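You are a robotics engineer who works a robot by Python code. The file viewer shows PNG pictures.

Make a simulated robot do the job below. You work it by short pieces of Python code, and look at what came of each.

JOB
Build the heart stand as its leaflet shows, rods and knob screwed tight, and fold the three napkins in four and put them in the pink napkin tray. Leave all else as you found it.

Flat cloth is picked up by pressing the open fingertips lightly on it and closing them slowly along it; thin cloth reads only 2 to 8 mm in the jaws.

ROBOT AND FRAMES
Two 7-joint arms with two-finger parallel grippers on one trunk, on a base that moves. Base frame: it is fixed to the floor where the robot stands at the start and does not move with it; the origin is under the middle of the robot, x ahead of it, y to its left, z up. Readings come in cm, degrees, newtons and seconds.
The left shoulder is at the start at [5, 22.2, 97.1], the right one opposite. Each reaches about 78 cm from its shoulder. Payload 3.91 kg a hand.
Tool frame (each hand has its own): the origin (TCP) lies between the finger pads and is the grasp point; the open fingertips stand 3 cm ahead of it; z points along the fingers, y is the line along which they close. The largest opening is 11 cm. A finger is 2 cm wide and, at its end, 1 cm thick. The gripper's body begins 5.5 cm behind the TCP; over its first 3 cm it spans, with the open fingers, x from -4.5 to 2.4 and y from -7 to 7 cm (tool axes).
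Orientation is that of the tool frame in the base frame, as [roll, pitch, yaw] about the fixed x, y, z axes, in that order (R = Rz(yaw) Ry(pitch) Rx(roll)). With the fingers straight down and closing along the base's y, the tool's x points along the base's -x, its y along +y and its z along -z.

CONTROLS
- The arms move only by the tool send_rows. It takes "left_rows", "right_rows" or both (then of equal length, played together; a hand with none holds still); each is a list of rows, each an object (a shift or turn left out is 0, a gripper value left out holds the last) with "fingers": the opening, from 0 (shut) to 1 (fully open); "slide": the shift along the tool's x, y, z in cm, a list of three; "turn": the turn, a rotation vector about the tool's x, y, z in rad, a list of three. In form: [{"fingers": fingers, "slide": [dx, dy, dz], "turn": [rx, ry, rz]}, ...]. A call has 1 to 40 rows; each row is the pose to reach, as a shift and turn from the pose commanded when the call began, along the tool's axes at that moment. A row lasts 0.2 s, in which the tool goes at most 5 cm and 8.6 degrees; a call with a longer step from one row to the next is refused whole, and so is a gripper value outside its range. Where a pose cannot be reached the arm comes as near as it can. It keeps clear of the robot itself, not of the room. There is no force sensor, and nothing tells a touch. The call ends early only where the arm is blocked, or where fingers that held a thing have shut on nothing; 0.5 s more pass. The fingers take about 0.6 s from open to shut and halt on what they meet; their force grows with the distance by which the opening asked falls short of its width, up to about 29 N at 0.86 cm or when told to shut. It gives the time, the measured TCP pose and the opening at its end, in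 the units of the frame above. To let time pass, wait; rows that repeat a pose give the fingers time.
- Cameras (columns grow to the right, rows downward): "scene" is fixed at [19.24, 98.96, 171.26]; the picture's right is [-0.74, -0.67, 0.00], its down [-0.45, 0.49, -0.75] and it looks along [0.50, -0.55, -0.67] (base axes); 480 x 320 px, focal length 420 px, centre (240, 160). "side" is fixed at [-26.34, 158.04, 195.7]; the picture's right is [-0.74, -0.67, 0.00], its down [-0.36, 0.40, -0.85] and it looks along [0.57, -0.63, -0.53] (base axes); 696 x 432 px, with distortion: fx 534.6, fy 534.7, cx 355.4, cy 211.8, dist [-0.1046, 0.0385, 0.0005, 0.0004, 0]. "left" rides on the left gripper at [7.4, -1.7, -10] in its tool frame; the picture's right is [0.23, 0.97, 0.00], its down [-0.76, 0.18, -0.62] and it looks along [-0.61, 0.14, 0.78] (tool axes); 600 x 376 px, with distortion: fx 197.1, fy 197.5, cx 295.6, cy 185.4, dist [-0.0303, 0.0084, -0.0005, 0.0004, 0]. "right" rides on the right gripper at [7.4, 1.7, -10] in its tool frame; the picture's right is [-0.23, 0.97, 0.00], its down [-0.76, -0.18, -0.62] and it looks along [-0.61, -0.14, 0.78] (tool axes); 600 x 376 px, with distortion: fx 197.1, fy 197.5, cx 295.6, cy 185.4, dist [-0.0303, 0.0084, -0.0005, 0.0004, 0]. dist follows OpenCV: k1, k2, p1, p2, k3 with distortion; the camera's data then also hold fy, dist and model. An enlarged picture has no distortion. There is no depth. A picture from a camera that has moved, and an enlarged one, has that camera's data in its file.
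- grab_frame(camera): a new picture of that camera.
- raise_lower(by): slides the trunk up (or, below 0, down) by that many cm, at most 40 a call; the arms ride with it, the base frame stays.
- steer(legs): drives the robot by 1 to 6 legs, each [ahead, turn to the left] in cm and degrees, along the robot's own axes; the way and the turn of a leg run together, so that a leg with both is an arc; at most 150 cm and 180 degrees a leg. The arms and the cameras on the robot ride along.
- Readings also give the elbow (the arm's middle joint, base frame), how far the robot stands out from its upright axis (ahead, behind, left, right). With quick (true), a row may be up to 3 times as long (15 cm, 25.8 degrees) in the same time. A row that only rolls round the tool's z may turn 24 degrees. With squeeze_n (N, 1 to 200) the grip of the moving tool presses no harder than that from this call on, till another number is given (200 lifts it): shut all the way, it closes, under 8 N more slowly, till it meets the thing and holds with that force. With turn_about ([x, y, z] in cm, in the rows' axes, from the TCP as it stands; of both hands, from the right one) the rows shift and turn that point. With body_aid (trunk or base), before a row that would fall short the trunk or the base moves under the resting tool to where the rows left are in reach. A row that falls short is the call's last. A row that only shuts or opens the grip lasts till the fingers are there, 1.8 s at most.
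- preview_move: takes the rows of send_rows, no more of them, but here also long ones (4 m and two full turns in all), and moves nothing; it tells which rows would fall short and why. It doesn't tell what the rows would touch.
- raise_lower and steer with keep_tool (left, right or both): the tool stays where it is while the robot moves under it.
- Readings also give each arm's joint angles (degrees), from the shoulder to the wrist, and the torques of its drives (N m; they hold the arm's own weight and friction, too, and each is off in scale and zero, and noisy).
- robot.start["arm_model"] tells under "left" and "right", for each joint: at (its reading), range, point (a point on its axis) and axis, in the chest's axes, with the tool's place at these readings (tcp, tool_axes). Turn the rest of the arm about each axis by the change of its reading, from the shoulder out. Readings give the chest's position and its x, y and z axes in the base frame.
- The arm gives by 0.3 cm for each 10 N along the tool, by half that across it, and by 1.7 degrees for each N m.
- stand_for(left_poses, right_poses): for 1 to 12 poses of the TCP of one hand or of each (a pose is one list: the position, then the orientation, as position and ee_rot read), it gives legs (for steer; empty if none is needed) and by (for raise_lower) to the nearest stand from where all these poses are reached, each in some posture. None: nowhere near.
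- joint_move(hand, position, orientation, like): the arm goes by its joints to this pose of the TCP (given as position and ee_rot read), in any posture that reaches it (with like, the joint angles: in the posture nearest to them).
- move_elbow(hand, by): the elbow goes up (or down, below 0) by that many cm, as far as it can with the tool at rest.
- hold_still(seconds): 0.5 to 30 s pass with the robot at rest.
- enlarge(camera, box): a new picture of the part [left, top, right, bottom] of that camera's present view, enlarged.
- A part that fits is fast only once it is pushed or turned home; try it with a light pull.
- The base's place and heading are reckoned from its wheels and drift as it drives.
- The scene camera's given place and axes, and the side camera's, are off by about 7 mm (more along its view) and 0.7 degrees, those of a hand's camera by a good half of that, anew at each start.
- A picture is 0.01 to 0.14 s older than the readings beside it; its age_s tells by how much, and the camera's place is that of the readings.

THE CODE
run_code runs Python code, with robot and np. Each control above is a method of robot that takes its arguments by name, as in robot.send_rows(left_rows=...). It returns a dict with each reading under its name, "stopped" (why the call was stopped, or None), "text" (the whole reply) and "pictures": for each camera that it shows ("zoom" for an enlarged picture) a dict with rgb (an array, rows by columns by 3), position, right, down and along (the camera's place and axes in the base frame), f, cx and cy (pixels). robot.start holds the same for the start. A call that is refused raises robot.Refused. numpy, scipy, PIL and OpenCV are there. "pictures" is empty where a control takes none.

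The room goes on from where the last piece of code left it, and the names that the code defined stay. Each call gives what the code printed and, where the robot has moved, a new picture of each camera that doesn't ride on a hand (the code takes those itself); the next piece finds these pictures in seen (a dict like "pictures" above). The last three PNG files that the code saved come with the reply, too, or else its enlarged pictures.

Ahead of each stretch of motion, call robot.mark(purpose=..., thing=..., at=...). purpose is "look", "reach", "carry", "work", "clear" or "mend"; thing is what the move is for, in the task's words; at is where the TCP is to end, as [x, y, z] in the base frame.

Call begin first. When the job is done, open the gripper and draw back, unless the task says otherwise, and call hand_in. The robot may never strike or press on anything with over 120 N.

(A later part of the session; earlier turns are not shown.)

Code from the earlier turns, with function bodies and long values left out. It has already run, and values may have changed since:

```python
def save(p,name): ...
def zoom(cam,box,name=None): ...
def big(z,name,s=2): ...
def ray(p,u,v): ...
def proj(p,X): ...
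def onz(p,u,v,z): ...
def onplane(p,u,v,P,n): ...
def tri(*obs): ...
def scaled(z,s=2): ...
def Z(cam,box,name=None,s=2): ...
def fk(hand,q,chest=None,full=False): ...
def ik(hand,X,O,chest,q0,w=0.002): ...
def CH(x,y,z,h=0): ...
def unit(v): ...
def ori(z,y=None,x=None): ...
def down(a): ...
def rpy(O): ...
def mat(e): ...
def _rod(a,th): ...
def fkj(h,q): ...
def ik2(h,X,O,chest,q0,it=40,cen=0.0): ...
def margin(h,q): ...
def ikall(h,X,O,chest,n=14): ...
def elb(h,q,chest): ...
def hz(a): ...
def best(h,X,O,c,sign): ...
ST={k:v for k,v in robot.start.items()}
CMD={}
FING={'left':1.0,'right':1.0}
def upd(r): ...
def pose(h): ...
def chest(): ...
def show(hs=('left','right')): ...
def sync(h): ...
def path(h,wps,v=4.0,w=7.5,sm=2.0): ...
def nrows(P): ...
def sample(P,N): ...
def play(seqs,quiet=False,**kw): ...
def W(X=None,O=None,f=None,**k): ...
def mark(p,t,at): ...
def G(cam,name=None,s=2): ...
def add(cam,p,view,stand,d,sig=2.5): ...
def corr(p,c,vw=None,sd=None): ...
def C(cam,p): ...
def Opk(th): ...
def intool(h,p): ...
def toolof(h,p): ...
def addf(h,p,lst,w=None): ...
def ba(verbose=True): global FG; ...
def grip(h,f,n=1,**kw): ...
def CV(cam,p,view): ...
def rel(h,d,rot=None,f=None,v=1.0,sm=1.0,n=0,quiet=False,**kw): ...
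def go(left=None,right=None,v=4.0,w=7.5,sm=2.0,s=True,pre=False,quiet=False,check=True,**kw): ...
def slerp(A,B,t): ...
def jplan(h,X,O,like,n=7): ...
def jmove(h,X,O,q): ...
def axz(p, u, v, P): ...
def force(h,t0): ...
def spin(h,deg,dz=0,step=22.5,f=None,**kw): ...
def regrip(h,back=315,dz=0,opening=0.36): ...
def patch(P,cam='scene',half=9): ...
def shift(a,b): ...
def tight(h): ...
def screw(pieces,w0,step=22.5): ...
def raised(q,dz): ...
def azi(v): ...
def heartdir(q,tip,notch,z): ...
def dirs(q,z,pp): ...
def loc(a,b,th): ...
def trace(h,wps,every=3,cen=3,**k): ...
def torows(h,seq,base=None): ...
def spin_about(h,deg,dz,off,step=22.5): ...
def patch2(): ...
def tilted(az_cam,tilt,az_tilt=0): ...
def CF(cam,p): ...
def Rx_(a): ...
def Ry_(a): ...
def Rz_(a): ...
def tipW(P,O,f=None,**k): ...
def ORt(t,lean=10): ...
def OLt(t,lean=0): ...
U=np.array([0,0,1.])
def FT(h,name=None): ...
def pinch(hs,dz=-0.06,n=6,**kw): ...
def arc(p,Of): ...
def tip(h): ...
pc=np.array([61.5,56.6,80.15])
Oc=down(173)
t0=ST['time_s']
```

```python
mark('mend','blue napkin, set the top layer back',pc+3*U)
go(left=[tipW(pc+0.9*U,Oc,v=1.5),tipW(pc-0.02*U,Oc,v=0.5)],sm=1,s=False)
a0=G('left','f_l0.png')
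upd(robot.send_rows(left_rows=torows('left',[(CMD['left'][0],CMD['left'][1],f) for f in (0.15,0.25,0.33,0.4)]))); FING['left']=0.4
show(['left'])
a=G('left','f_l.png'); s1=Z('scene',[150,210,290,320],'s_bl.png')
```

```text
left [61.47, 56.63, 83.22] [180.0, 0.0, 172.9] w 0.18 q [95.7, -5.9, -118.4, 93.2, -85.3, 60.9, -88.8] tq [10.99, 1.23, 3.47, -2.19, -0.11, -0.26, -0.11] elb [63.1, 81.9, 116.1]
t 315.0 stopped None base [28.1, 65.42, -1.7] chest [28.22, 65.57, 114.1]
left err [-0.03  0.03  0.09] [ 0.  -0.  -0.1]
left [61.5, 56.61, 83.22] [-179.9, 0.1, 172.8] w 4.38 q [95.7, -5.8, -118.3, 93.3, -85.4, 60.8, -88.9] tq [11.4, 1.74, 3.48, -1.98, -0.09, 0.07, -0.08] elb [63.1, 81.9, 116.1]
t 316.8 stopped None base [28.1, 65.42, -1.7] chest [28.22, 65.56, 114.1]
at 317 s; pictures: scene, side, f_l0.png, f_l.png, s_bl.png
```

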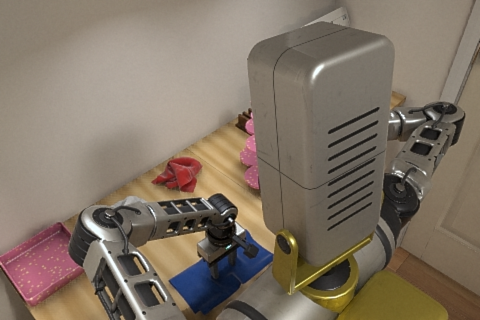

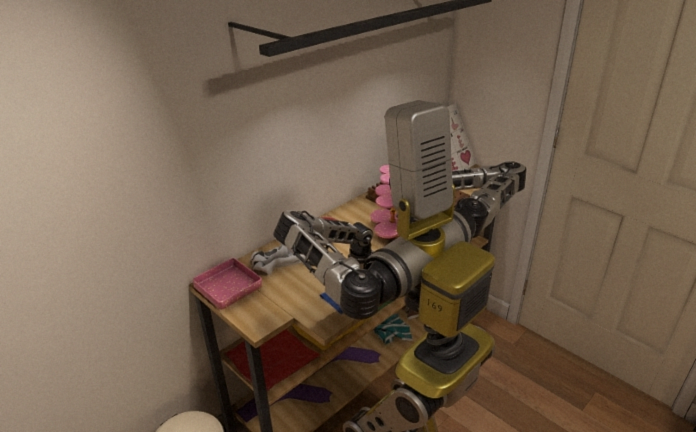

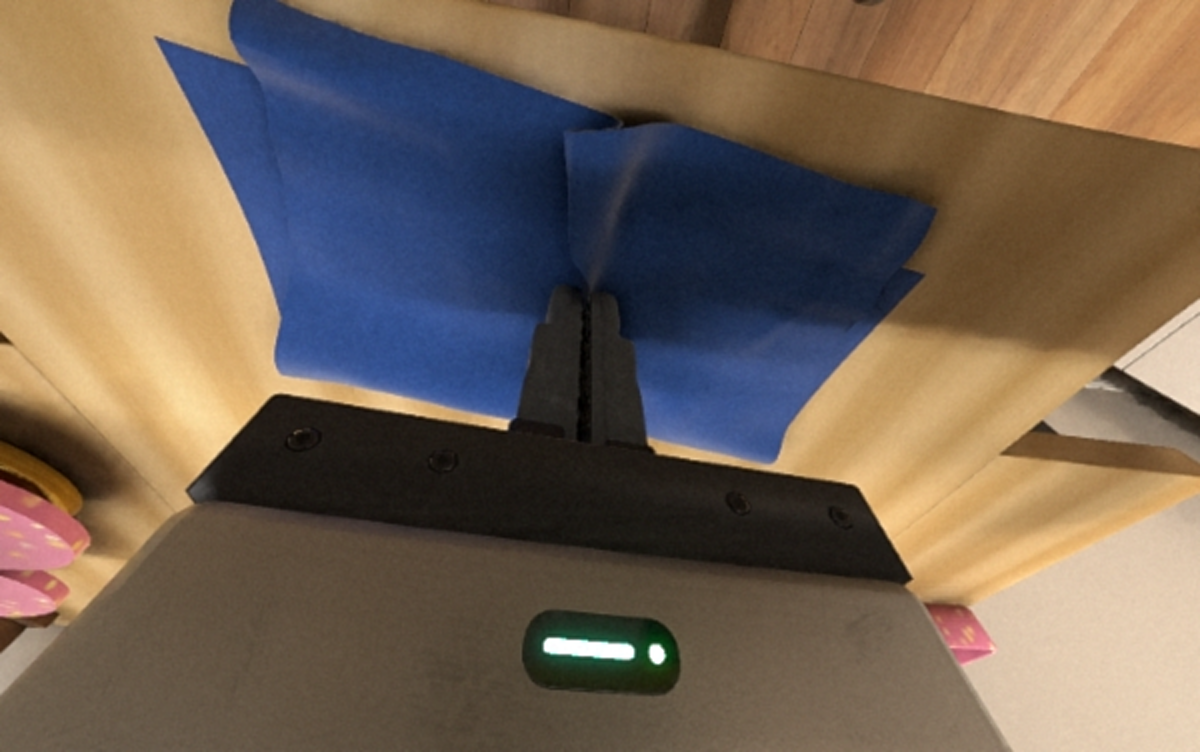

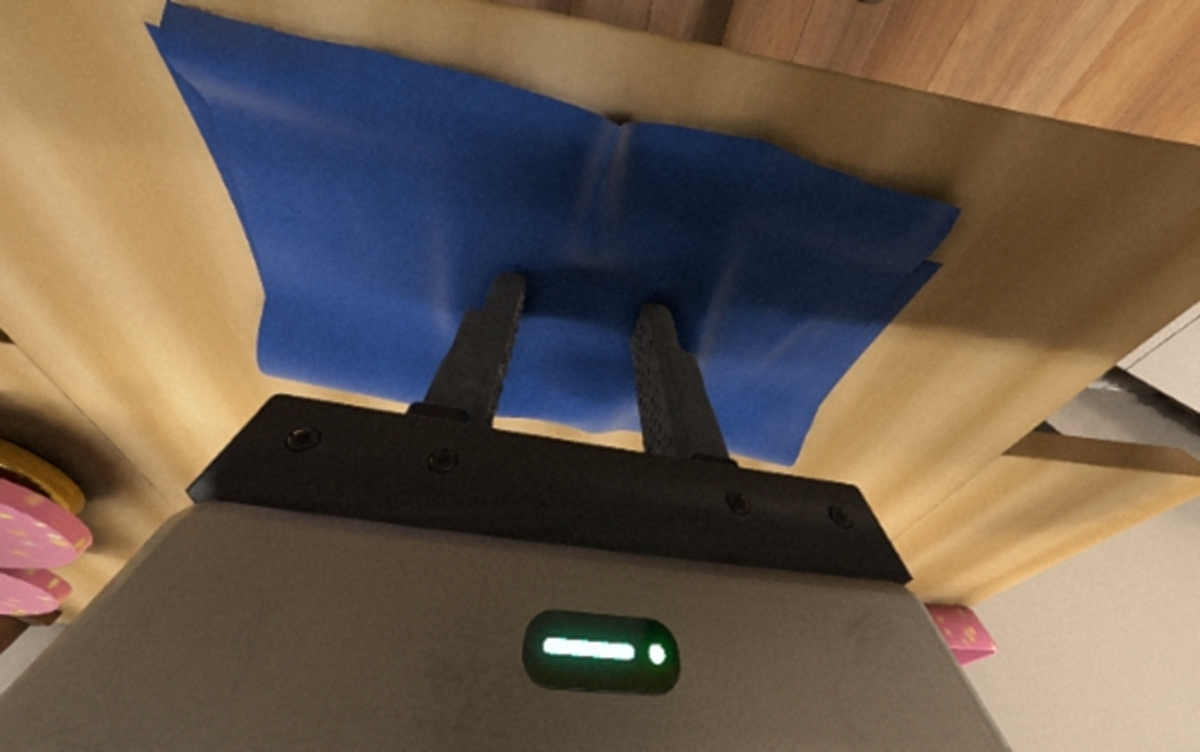

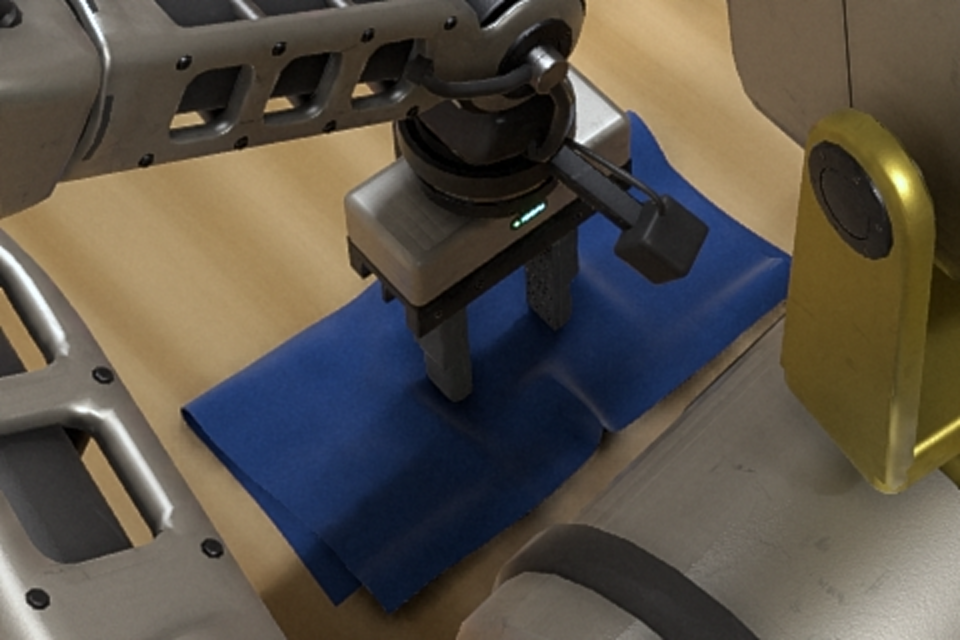

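```python
cl=CF('left',a)
Q={n:onz(cl,u,v,80.4) for n,(u,v) in {'top_r':(168,2),'bot_r':(147,24),'cr':(258,372),'rm':(228,160),'cl':(792,465),'top_l':(960,210),'bot_l':(942,264),'lm':(858,352)}.items()}
for n in Q: print(n,Q[n].round(2))
def Oy(az,lean=0,tilt=0):  # closing along the strip; lean>0: hand leans to the left (+y)
    return Rz_(az-180)@Rx_(-lean)@Ry_(-tilt)@down(180)
print(Oy(173,30)[:,2])
wl=[tipW(pc+4*U,Oc,v=2.5),tipW([63,66,89],Oc),tipW([68,84,92],Oy(180,0),0.36)]
wr=[W(n=2),tipW([58,42,88],Oy(215,0),0.3),tipW([60.2,45.5,84.5],Oy(174,0),0.25)]
trace('right',wr+[tipW([60.2,45.5,80.2],Oy(174,0)),tipW([61.5,56.5,89],Oy(174,20)),tipW([62.7,66,81.5],Oy(174,40))]); trace('left',wl)
go(left=wl,right=wr,pre=True)
```

```text
top_r [53.78 45.54 80.4 ]
bot_r [54.28 44.77 80.4 ]
cr [66.01 42.74 80.4 ]
rm [57.32 45.36 80.4 ]
cl [69.66 68.83 80.4 ]
top_l [56.21 68.6  80.4 ]
bot_l [58.03 69.27 80.4 ]
lm [62.08 68.32 80.4 ]
[-0.06 -0.5  -0.87]
1 [56.   38.24 93.9 ] [ 102.   87. -107.  137.   96.  -75.  -41.] 0.0 [ 35.  13. 114.]
4 [56.27 38.74 93.51] [ 100.   85. -106.  138.   94.  -75.  -30.] 0.0 [ 36.  14. 114.]
7 [57.09 40.3  92.31] [  97.   77. -105.  138.   87.  -77.    1.] 0.0 [ 40.  14. 115.]
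10 [57.94 41.87 91.08] [  95.   67. -105.  136.   83.  -80.   30.] 0.0 [ 45.  16. 115.]
13 [59.08 43.72 89.28] [  91.   61. -105.  133.   81.  -79.   56.] 0.0 [ 48.  18. 114.]
16 [60.13 45.41 86.18] [  86.   55. -106.  128.   76.  -77.   78.] 0.0 [ 50.  19. 112.]
19 [60.99 52.22 88.02] [  88.   33. -104.  121.   82.  -89.   93.] 0.0 [ 58.  28. 113.]
22 [62.13 61.72 88.58] [  92.    2. -108.   97.   94. -100.   98.] 0.0 [ 62.  43. 114.]
25 [62.9  67.92 83.8 ] [  84.  -20. -117.   67.   95. -105.   91.] 0.0 [ 60.  54. 110.]
1 [61.5  56.61 83.91] [  95.   -5. -117.   94.  -86.   63.  -89.] 0.0 [ 63.  82. 116.]
4 [62.3  61.59 89.73] [ 101.    7. -111.  105.  -84.   68.  -91.] 0.0 [ 63.  88. 119.]
7 [64.84 72.62 93.1 ] [ 106.   29. -112.  116.  -83.   72. -100.] 0.0 [ 60. 100. 121.]
10 [67.71 82.95 94.82] [ 109.   48. -113.  117.  -83.   77. -114.] 0.0 [ 55. 108. 120.]
11 [68. 84. 95.] [ 109.   50. -113.  116.  -83.   78. -115.] 0.0 [ 54. 109. 120.]
17 rows: every row is in reach
at 317 s; pictures: scene, side
```

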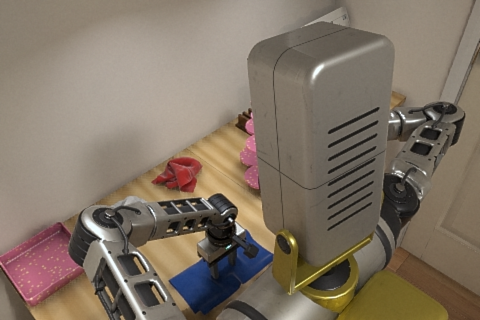

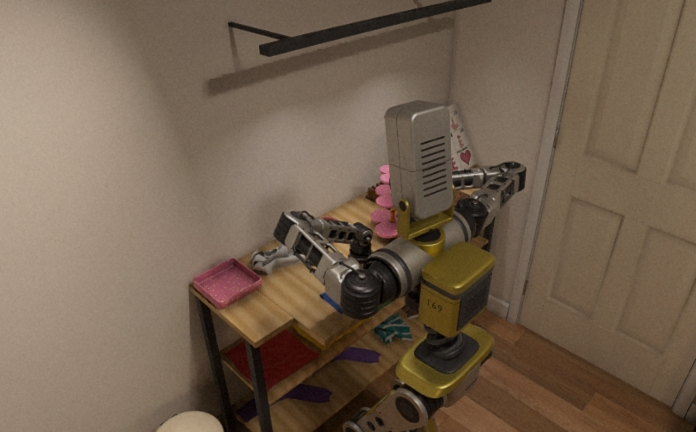

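```python
wl=[tipW(pc+3*U,Oc,v=2.5),tipW([60.2,45.5,84.5],Oy(173,0),0.25)]
fold=[tipW([60.2,45.0,80.2],Oy(173,0)),tipW([61.5,56.5,89],Oy(173,20)),tipW([62.7,66,81.5],Oy(173,45))]
trace('left',wl+fold,every=2)
wr=[tipW([54,26,96],ORt(0,-15))]
trace('right',wr)
go(left=wl+fold,right=wr+[W(n=12)],pre=True)
```

```text
1 [61.5  56.61 83.86] [  95.   -5. -117.   94.  -86.   63.  -89.] 0.0 [ 63.  82. 116.]
3 [61.17 53.75 86.39] [  95.   -8. -112.   90.  -84.   68.  -89.] 0.0 [ 63.  81. 116.]
5 [60.39 47.03 86.62] [  91.  -20. -108.   74.  -84.   73.  -92.] 0.0 [ 61.  75. 114.]
7 [60.44 47.15 84.92] [  87.  -18. -107.   76.  -89.   70.  -91.] 0.0 [ 61.  76. 112.]
9 [61.13 53.14 88.8 ] [  90.    1. -103.   98.  -92.   64.  -89.] 0.0 [ 64.  85. 114.]
11 [61.85 59.29 90.12] [  88.   21. -101.  112.  -95.   55.  -94.] 0.0 [ 63.  95. 113.]
13 [62.6  65.24 85.84] [  77.   39. -102.  116.  -94.   40. -114.] 0.0 [ 58. 104. 108.]
15 [62.96 68.11 83.62] [  70.   46. -100.  113.  -84.   35. -133.] 0.0 [ 55. 107. 106.]
1 [55.86 37.34 94.24] [ 103.   89. -107.  136.   97.  -76.  -43.] 0.0 [ 34.  13. 114.]
4 [54.46 28.4  97.68] [105. 103. -99. 128. 104. -90. -63.] 0.0 [ 27.  14. 113.]
6 [53.96 25.22 98.9 ] [104. 105. -95. 123. 106. -94. -69.] 0.0 [ 26.  14. 112.]
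18 rows: every row is in reach
at 317 s; pictures: scene, side
```

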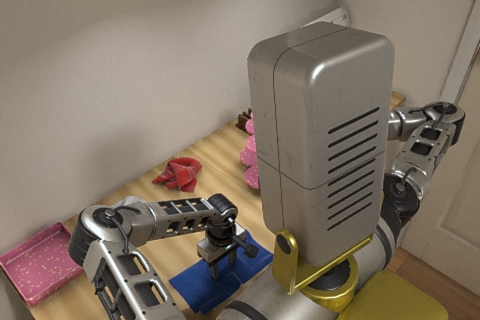

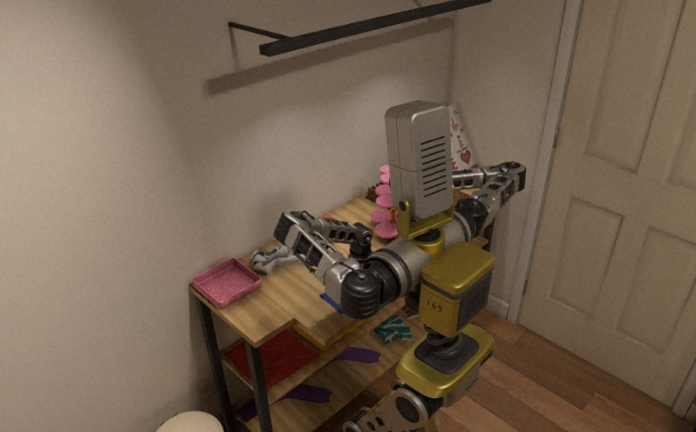

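```python
mark('reach','blue napkin, right end of the strip',[60.2,45.5,86])
wl=[tipW(pc+3.5*U,Oc,v=2.5),tipW([60.2,45.5,83.5],Oy(173,0),0.25,v=3)]
wr=[tipW([54,29,93],ORt(0,-15)),W(n=2)]
go(left=wl,right=wr,sm=1.5,s=False)
a=G('left','f_l.png'); b=FT('left','f_r.png'); s1=Z('scene',[150,200,290,320],'s_bl.png')
```

```text
left [60.25, 45.51, 86.39] [179.8, -0.2, 173.3] w 2.85 q [89.0, -23.6, -107.9, 68.7, -84.1, 73.6, -93.4] tq [11.3, 0.94, 4.08, -1.71, -0.08, -0.11, -0.06] elb [60.0, 73.1, 113.4]
right [53.97, 28.21, 95.87] [-179.9, 15.0, -93.0] w 4.38 q [108.2, 104.7, -106.0, 128.6, 101.0, -87.5, -64.2] tq [1.17, -3.6, 4.94, 0.82, 0.21, 0.13, -0.02] elb [26.4, 14.1, 112.2]
t 318.7 stopped None base [28.1, 65.42, -1.7] chest [28.23, 65.57, 114.51]
left err [ 0.05  0.01 -0.11] [0.22 0.17 0.3 ]
right err [ 0.01 -0.01 -0.03] [-0.01 -0.1  -0.03]
at 319 s; pictures: scene, side, f_l.png, f_r.png, s_bl.png
```

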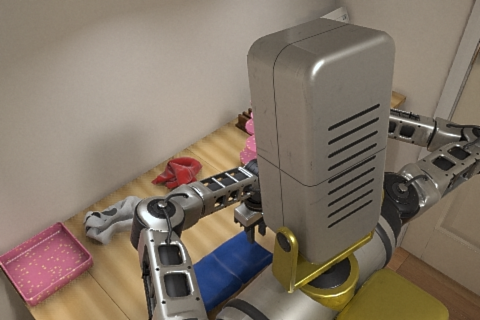

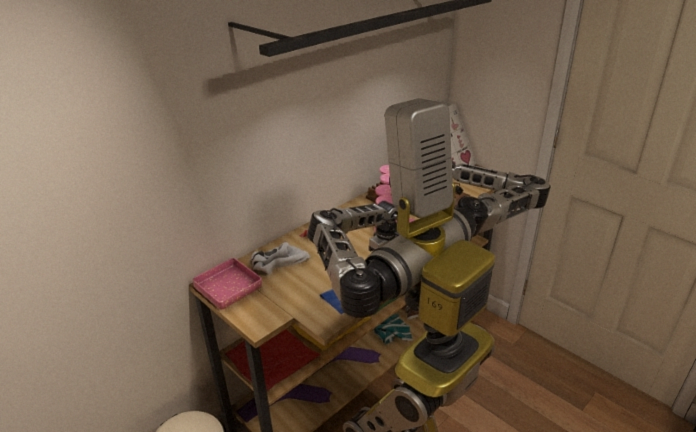

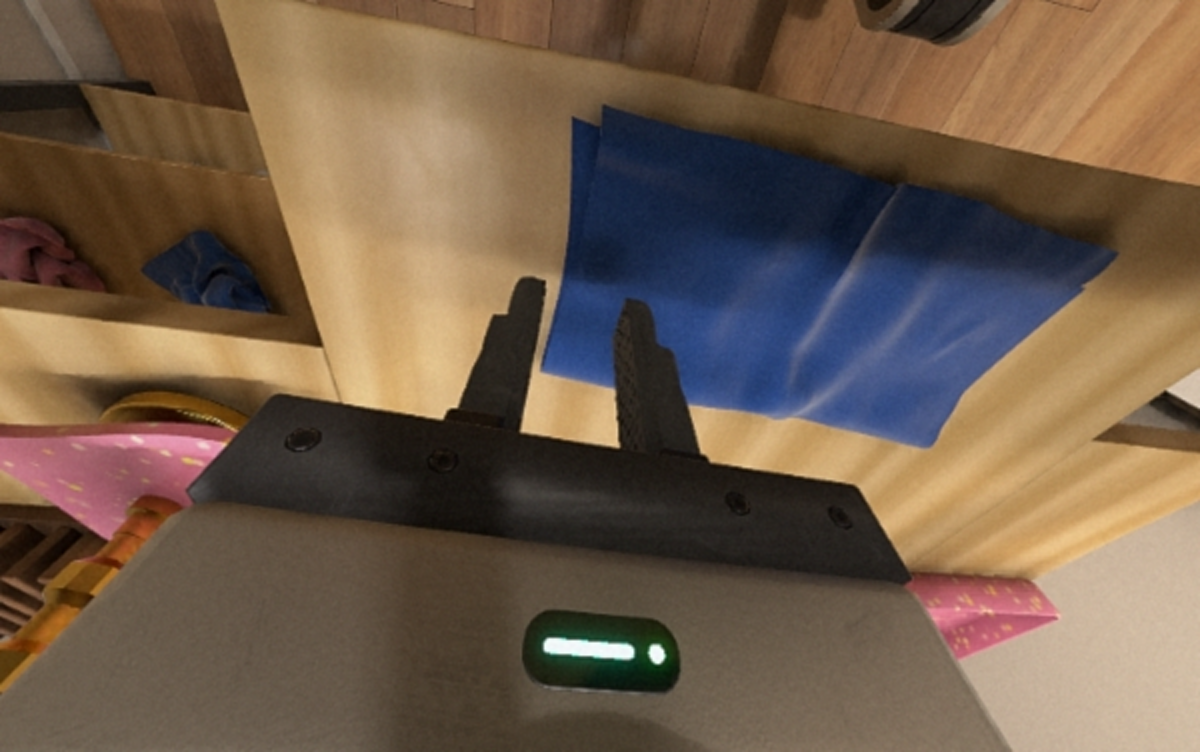

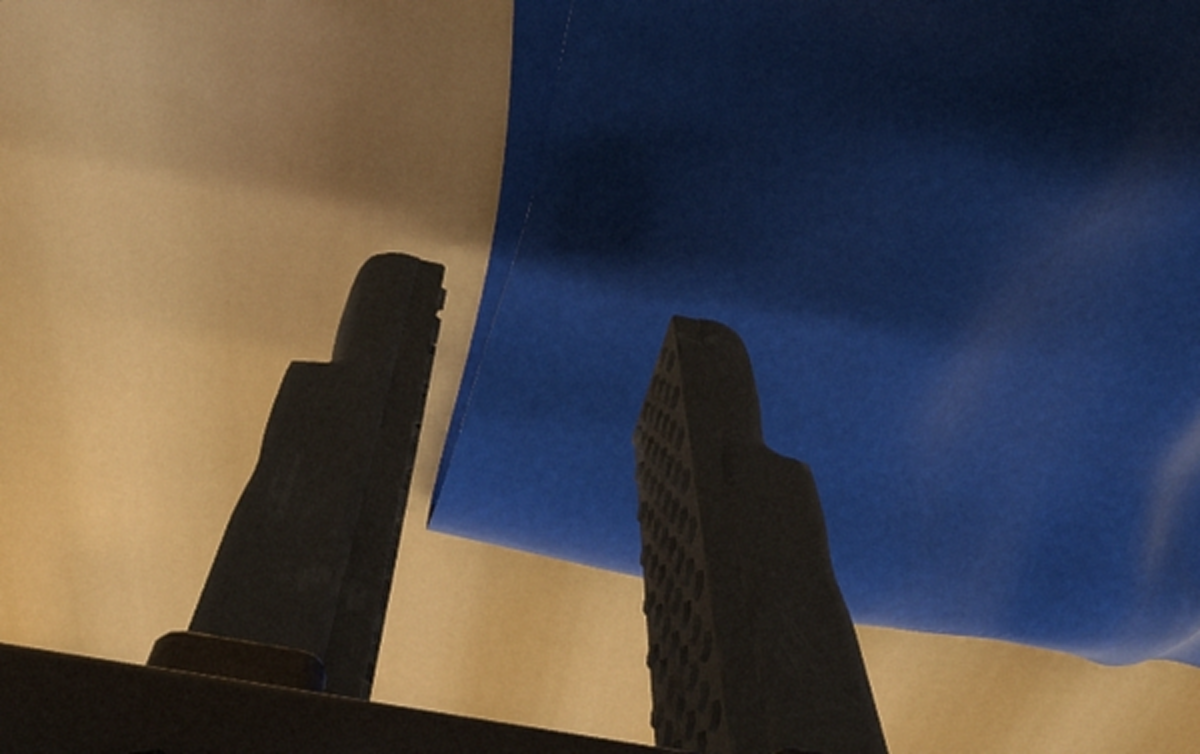

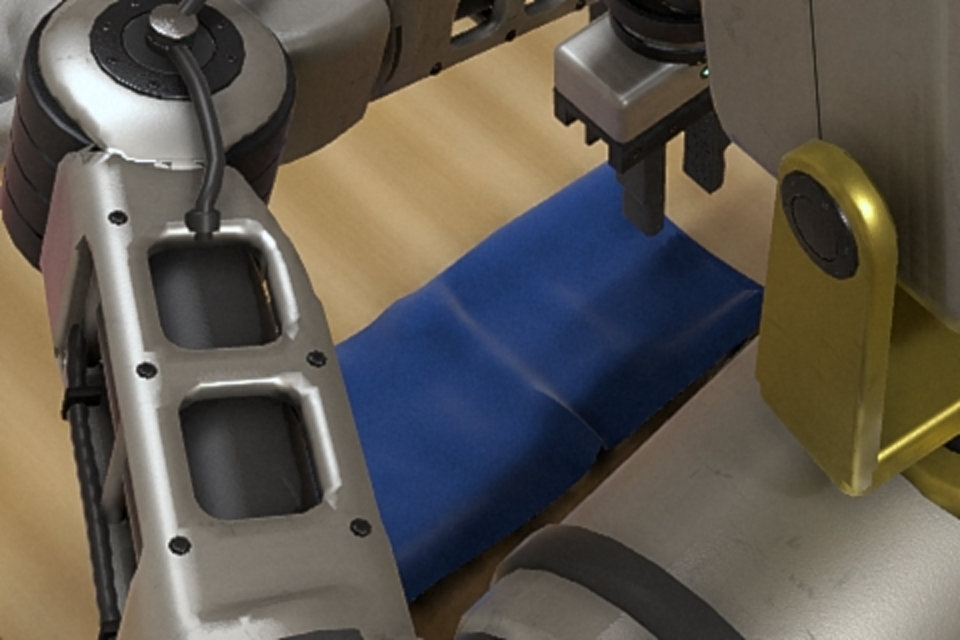

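```python
cb=CF('left',b); cl=CF('left',a)
for n,(u,v) in {'b1':(512,0),'b2':(502,180),'b3':(485,290),'t1':(570,10),'t2':(530,205),'t3':(500,310),'cr':(428,527)}.items(): print(n,onz(cb,u,v,80.3).round(2))
for n,(u,v) in {'top_r':(604,106),'bot_r':(572,117),'cl':(930,448),'top_l':(1117,253),'bot_l':(1085,288),'lm':(990,360)}.items(): print(n,onz(cl,u,v,80.35).round(2))
```

```text
b1 [56.68 44.66 80.3 ]
b2 [59.21 44.72 80.3 ]
b3 [61.05 44.59 80.3 ]
t1 [56.71 45.45 80.3 ]
t2 [59.55 45.17 80.3 ]
t3 [61.38 44.86 80.3 ]
cr [66.05 43.88 80.3 ]
top_r [53.78 45.61 80.35]
bot_r [54.24 44.53 80.35]
cl [69.63 69.52 80.35]
top_l [56.33 69.07 80.35]
bot_l [58.02 69.24 80.35]
lm [62.48 67.95 80.35]
at 319 s; pictures: none, as the robot has not moved
```

```python
def epinch(h,inward,keep=1.0):
    """close with the inner finger at rest; inward: unit vector towards the cloth"""
    X,O=CMD[h]; w0=ST[h+'_grip_width']; ws=[w for w in np.arange(w0-0.55,1.25,-0.55)]+[0.0]
    seq=[(X+np.array(inward)*keep*(w0-max(w,0.2))/2,O,w/11.0) for w in ws]
    seq=seq[:-1]+[((seq[-2][0]+seq[-1][0])/2,O,0.0),seq[-1],seq[-1]]
    r=upd(robot.send_rows(**{h+'_rows':torows(h,seq)})); FING[h]=0; CMD[h]=(seq[-1][0],O); show([h]); return r
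pe=np.array([60.2,45.95,80.15]); Oe=Oy(175,0)
mark('reach','blue napkin, right end of the strip',pe+3*U)
go(left=[tipW(pe+0.9*U,Oe,v=2),tipW(pe-0.08*U,Oe,v=0.5)],sm=1,s=False)
b0=FT('left','f_l.png')
mark('work','blue napkin, pinch both layers',pe+3*U)
epinch('left',hz(85))
b=FT('left','f_r.png'); s1=Z('scene',[190,200,290,280],'s_bl.png')
```

```text
left [60.26, 45.93, 83.18] [179.8, -0.1, 175.1] w 2.88 q [85.4, -23.9, -111.3, 67.3, -86.1, 70.7, -91.9] tq [9.23, -0.49, 2.35, -2.15, -0.14, -0.3, -0.12] elb [59.8, 73.1, 111.7]
t 319.9 stopped None base [28.1, 65.42, -1.7] chest [28.2, 65.59, 114.5]
left err [ 0.06 -0.02  0.11] [0.21 0.08 0.1 ]
left [60.33, 47.16, 83.21] [-180.0, 0.0, 175.1] w 0.18 q [86.7, -20.9, -110.6, 72.0, -86.8, 70.6, -90.3] tq [10.17, 1.2, 1.81, -1.63, -0.03, 0.45, -0.1] elb [60.6, 74.4, 111.7]
t 321.3 stopped None base [28.1, 65.42, -1.7] chest [28.2, 65.57, 113.94]
at 321 s; pictures: scene, side, f_l.png, f_r.png, s_bl.png
```

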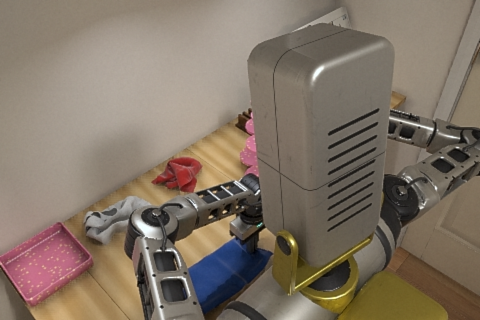

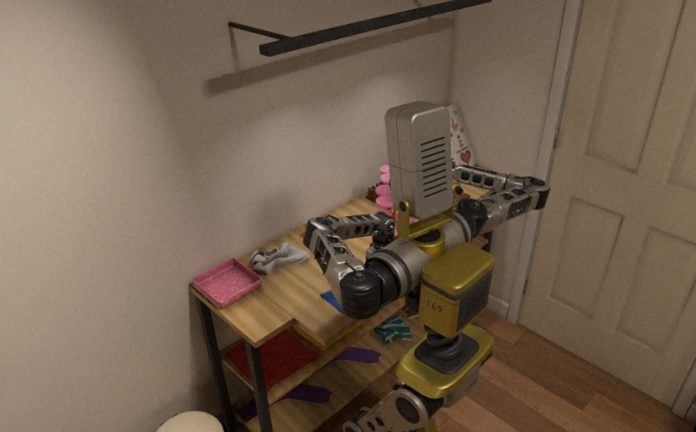

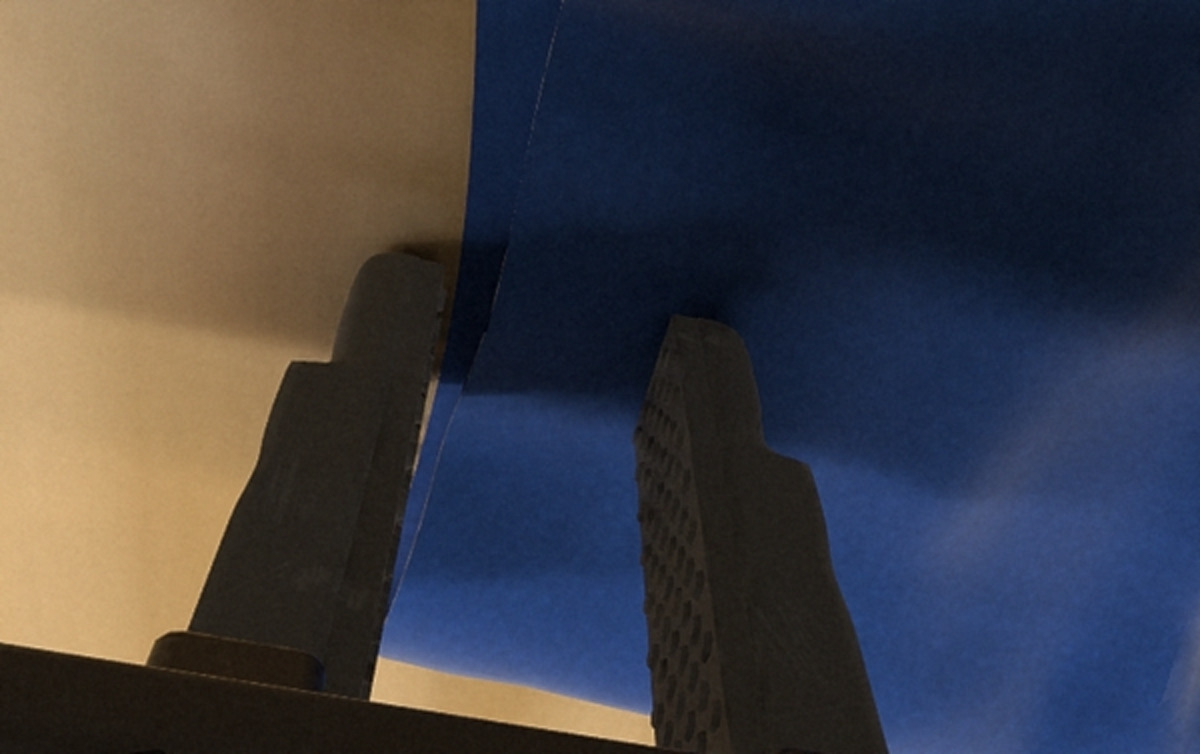

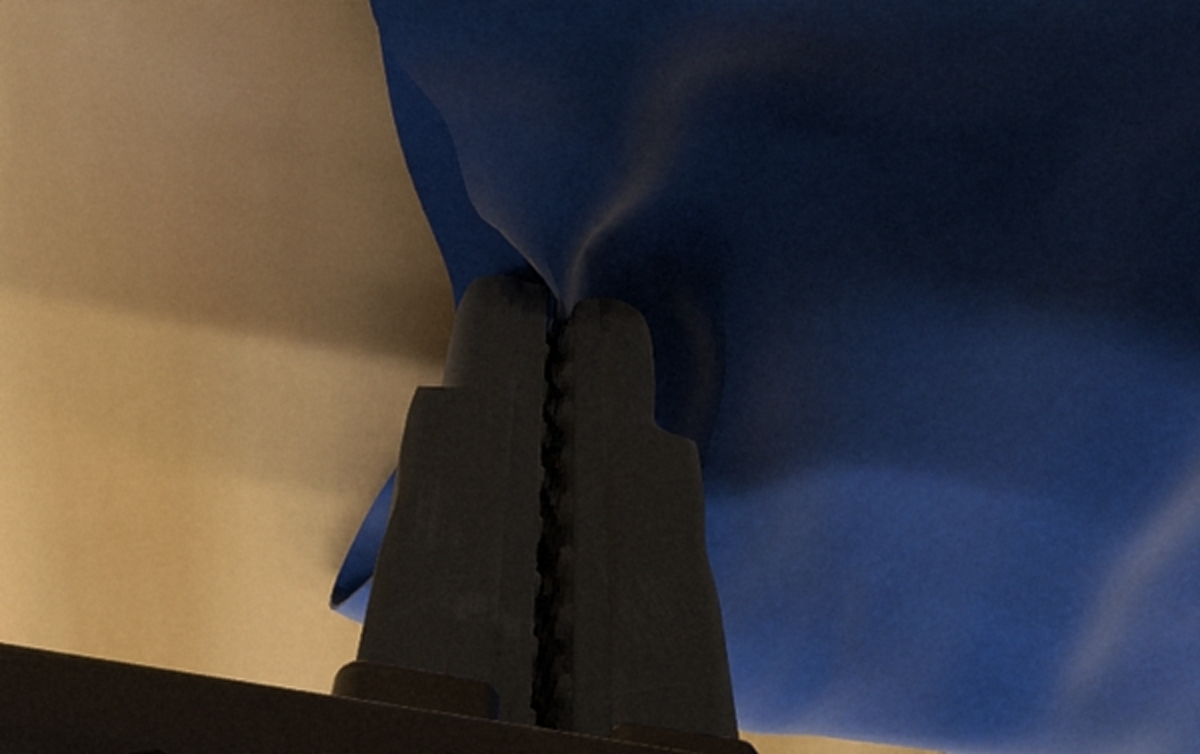

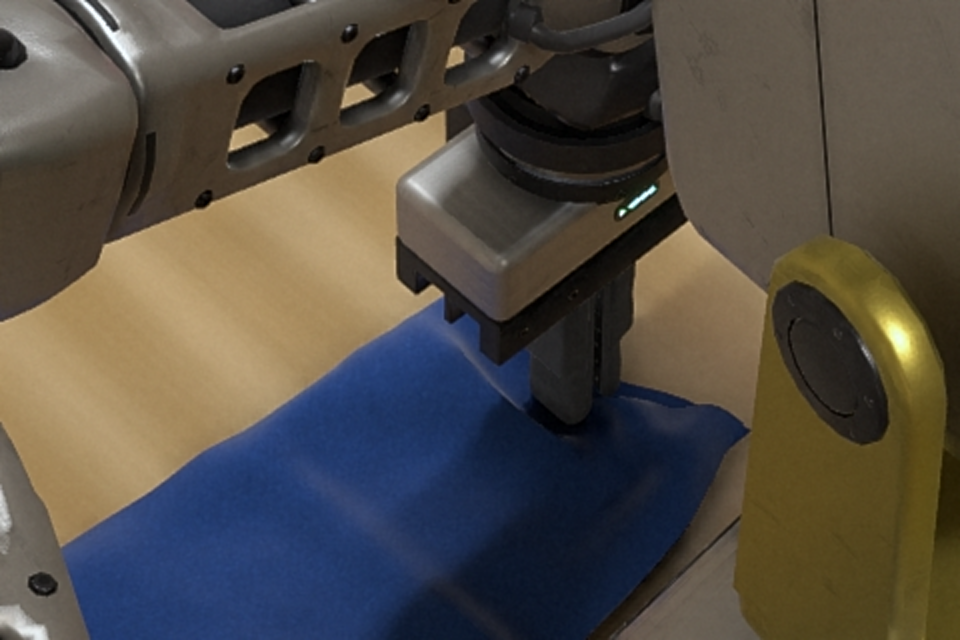

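```python
mark('work','blue napkin, second fold',[62.7,66,84])
go(left=[tipW([60.4,47.8,82.6],Oy(175,2),v=1.2)],sm=1,s=False)
b=FT('left','f_r.png'); s1=Z('scene',[190,200,290,280],'s_bl.png'); c=Z('right',[200,120,400,230],'f_l.png')
```

```text
left [60.43, 47.92, 85.44] [-178.3, -0.2, 175.1] w 0.18 q [89.5, -17.5, -108.2, 77.1, -86.2, 70.7, -89.0] tq [11.74, 0.09, 4.45, -2.05, 0.08, 0.03, -0.11] elb [61.4, 76.0, 113.0]
t 322.6 stopped None base [28.1, 65.42, -1.7] chest [28.24, 65.56, 113.94]
left err [ 0.02  0.02 -0.16] [0.32 0.17 0.1 ]
at 323 s; pictures: scene, side, f_r.png, s_bl.png, f_l.png
```

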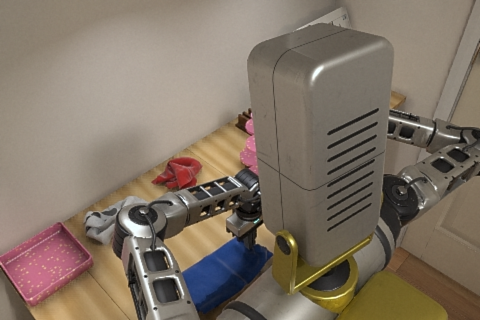

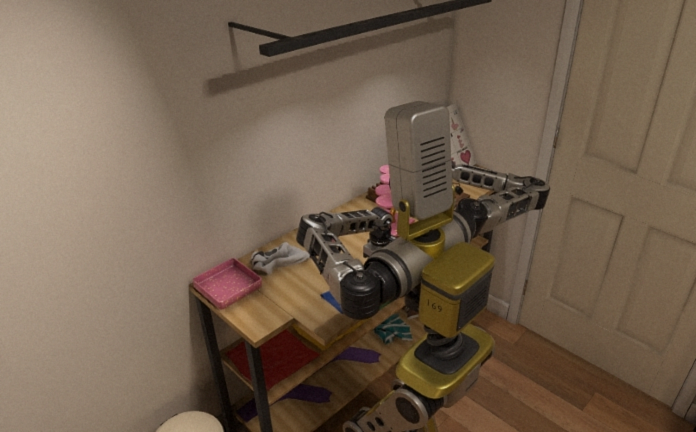

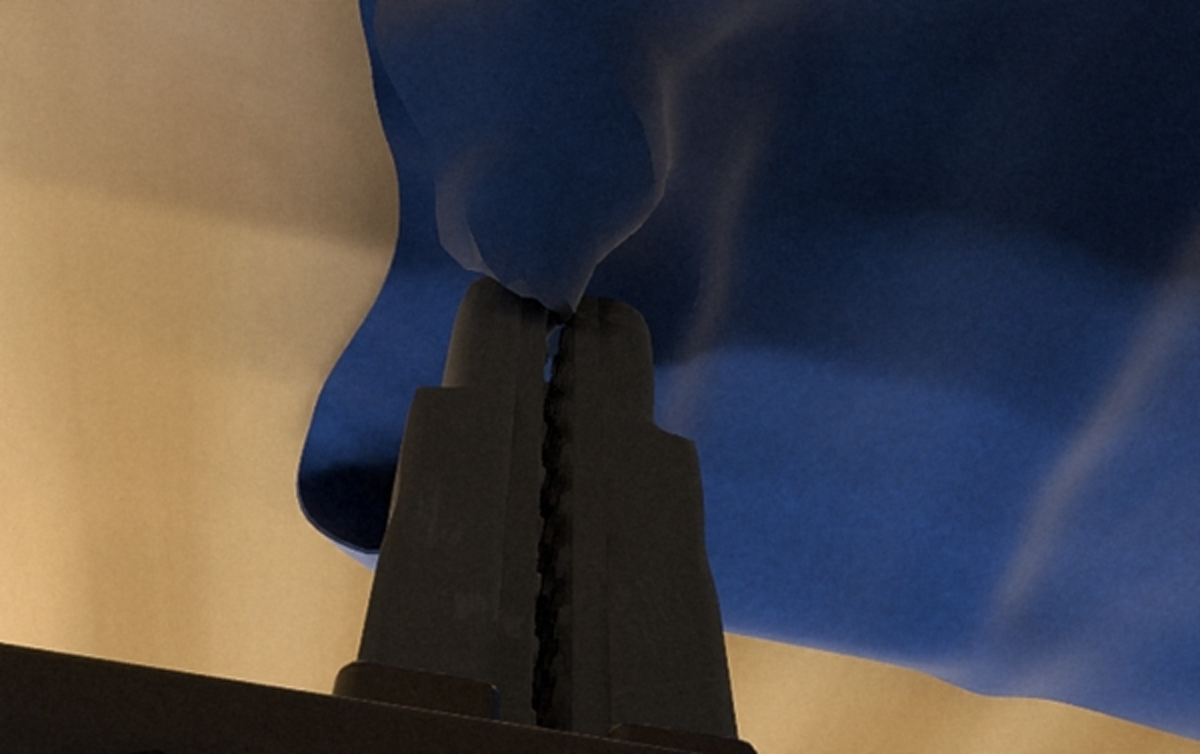

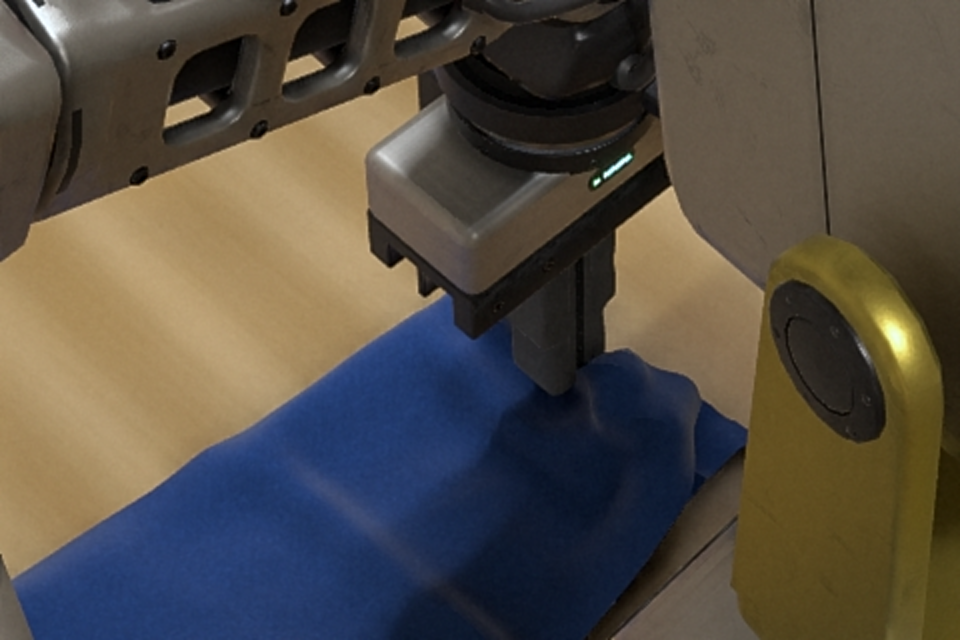

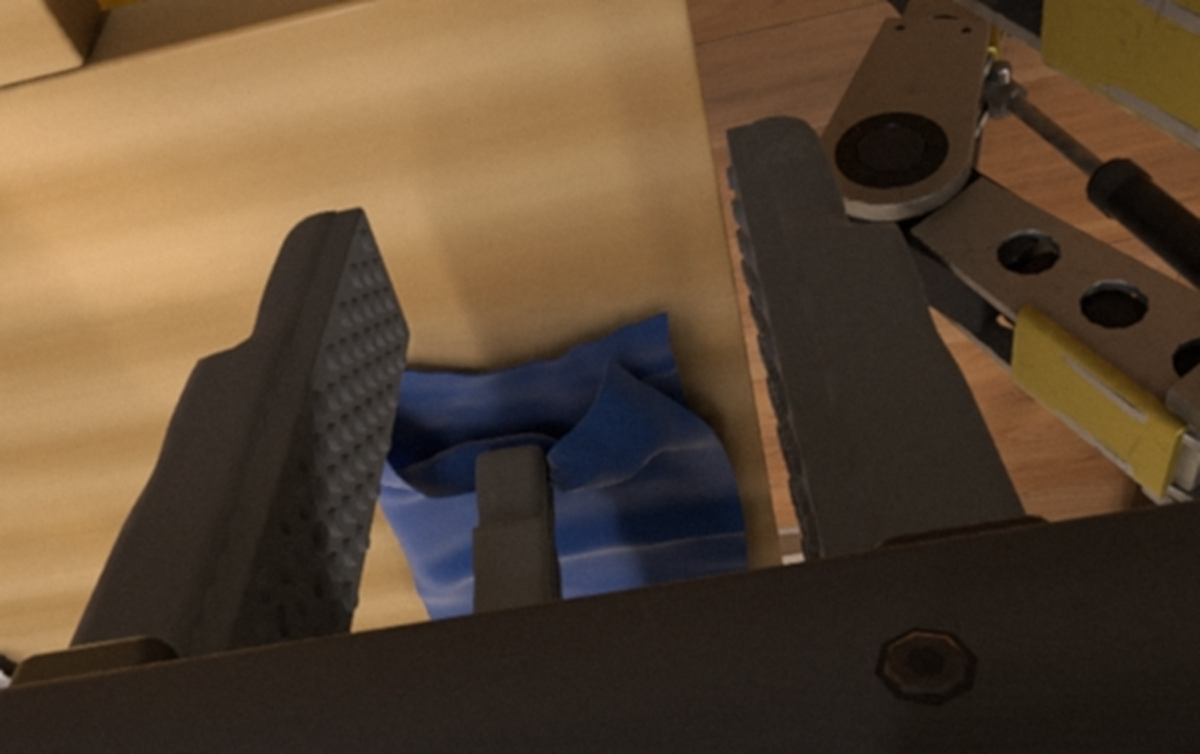

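```python
mark('mend','blue napkin, set the edge back and grip anew',pe+3*U)
p0=np.array([60.33,47.2,80.15])
go(left=[tipW(p0+0.8*U,Oe,v=1.5),tipW(p0-0.15*U,Oe,v=0.5)],sm=1,s=False)
b0=FT('left','f_l.png')
X,O=CMD['left']; seq=[(X-hz(85)*(w-0.2)/2,O,w/11) for w in (1.3,1.7,2.1,2.1)]
upd(robot.send_rows(left_rows=torows('left',seq))); CMD['left']=seq[-1][:2]; FING['left']=seq[-1][2]; show(['left'])
b=FT('left','f_r.png'); a=G('left','s_bl.png')
```

```text
left [60.35, 47.25, 83.23] [180.0, 0.0, 175.1] w 0.18 q [86.7, -20.8, -110.6, 72.1, -87.0, 70.6, -90.2] tq [8.96, -0.3, 1.99, -2.09, -0.11, -0.51, -0.11] elb [60.6, 74.5, 111.7]
t 323.9 stopped None base [28.1, 65.42, -1.7] chest [28.2, 65.6, 113.96]
left err [0.02 0.05 0.23] [ 0.  -0.   0.1]
left [60.33, 46.3, 83.24] [179.9, 0.1, 175.3] w 2.07 q [86.1, -22.7, -110.4, 69.2, -86.7, 71.2, -90.9] tq [9.09, -0.88, 1.94, -1.28, 0.01, -0.75, -0.05] elb [60.1, 73.6, 111.4]
t 324.8 stopped None base [28.1, 65.42, -1.7] chest [28.2, 65.61, 113.94]
at 325 s; pictures: scene, side, f_l.png, f_r.png, s_bl.png
```

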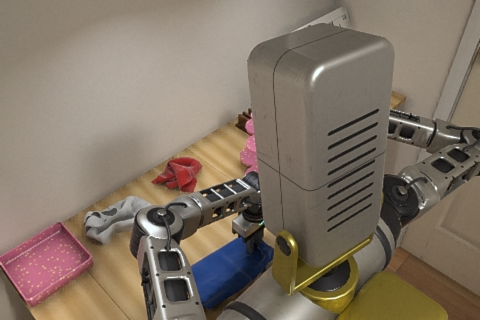

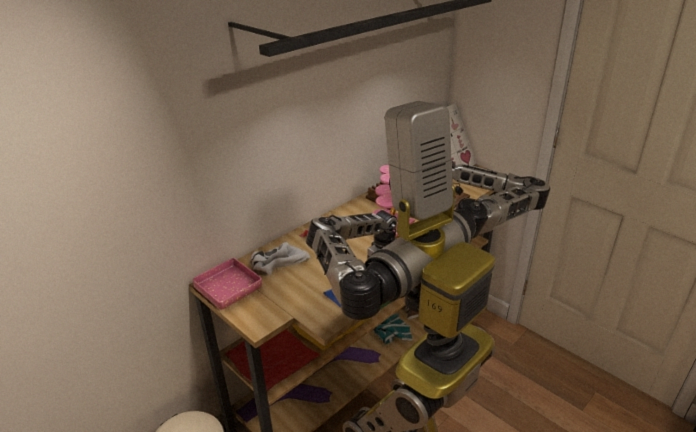

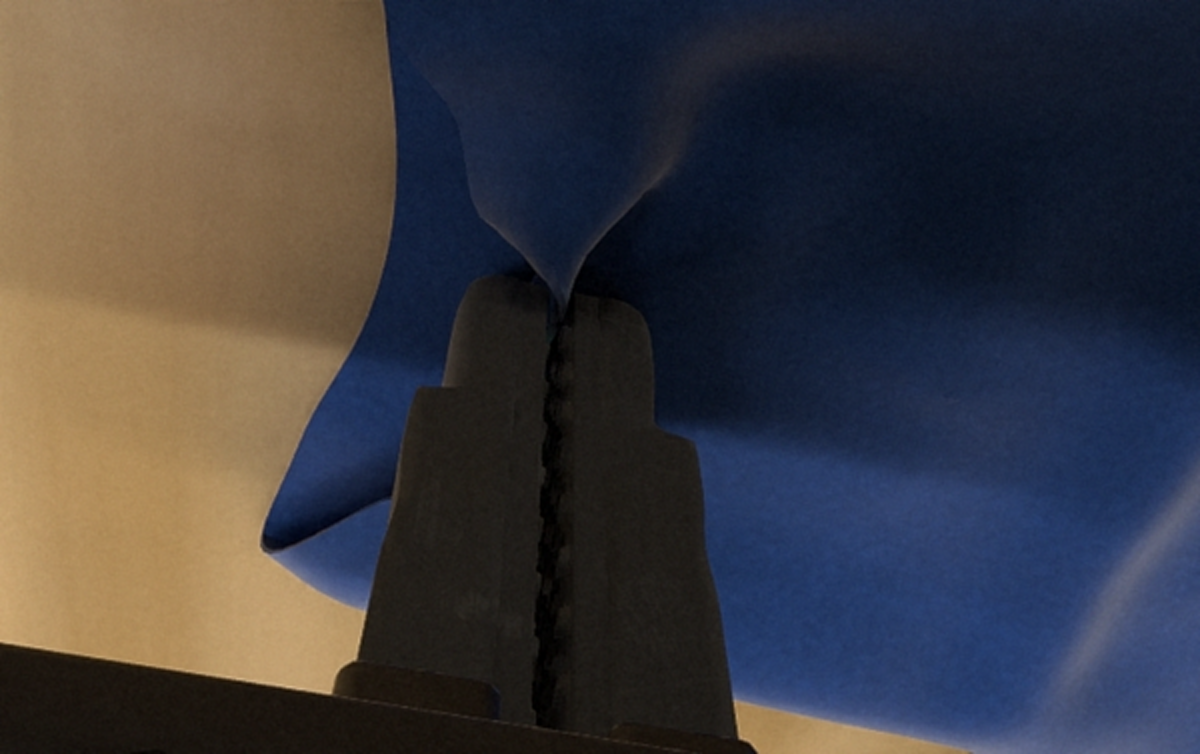

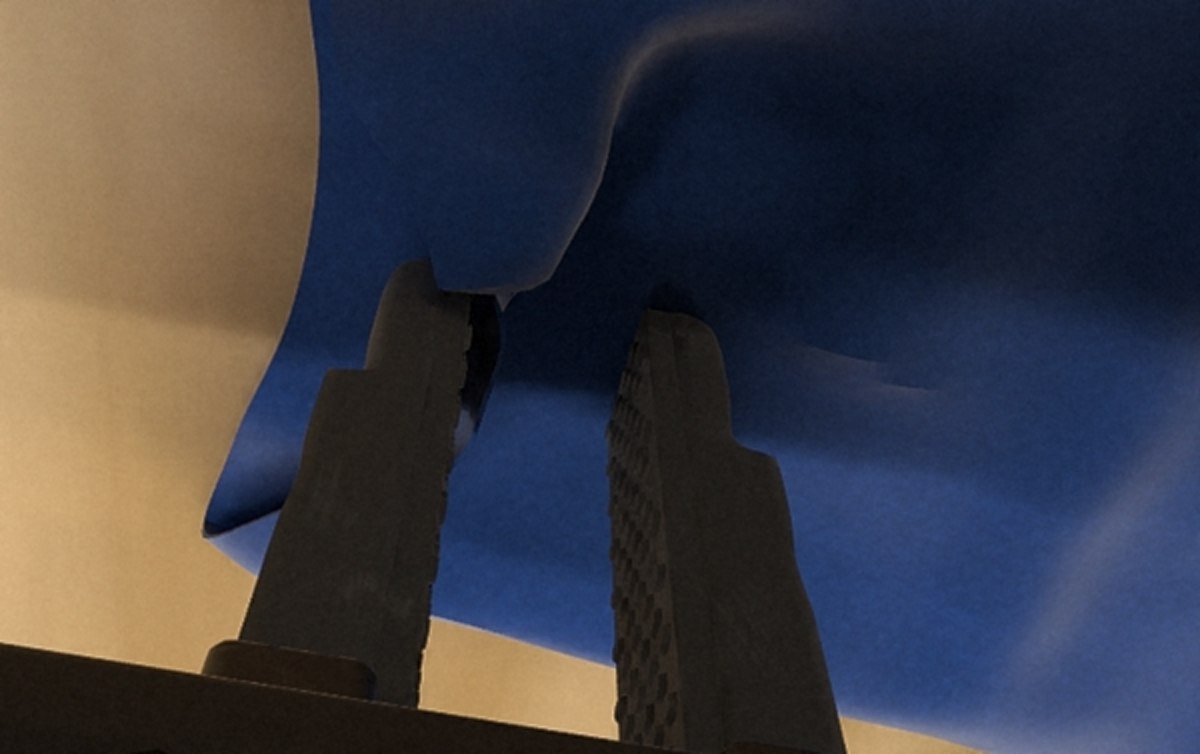

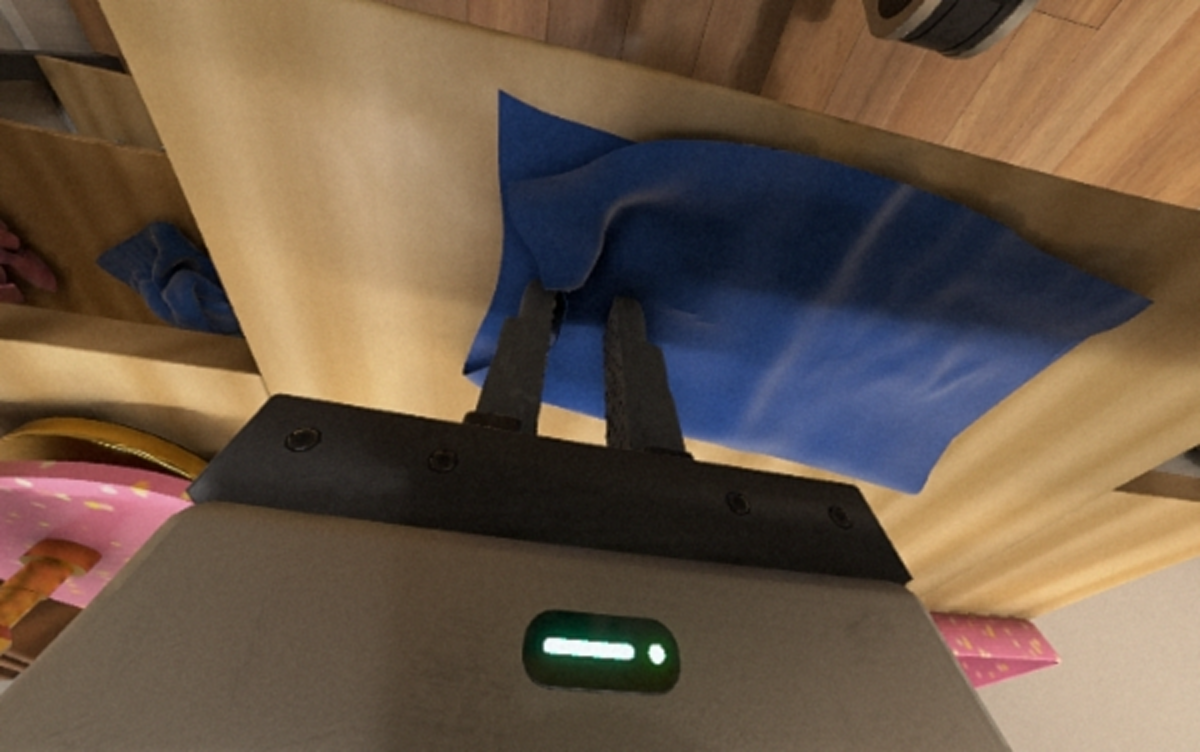

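```python
s1=Z('scene',[190,200,290,280],'s_bl.png'); c=Z('right',[240,140,360,230],'f_l.png'); a=Z('left',[210,30,370,210],'f_r.png')
cl=CF('left',G('left'))
for n,(u,v) in {'bot_r':(498,90),'topc':(507,185),'cr':(464,373),'be':(500,280),'cl':(920,492),'top_l':(1153,300)}.items(): print(n,onz(cl,u,v,80.35).round(2))
```

```text
bot_r [53.7  43.04 80.35]
topc [56.14 43.35 80.35]
cr [64.12 41.67 80.35]
be [59.45 43.18 80.35]
cl [69.48 68.   80.35]
top_l [56.41 68.2  80.35]
at 325 s; pictures: s_bl.png, f_l.png, f_r.png
```

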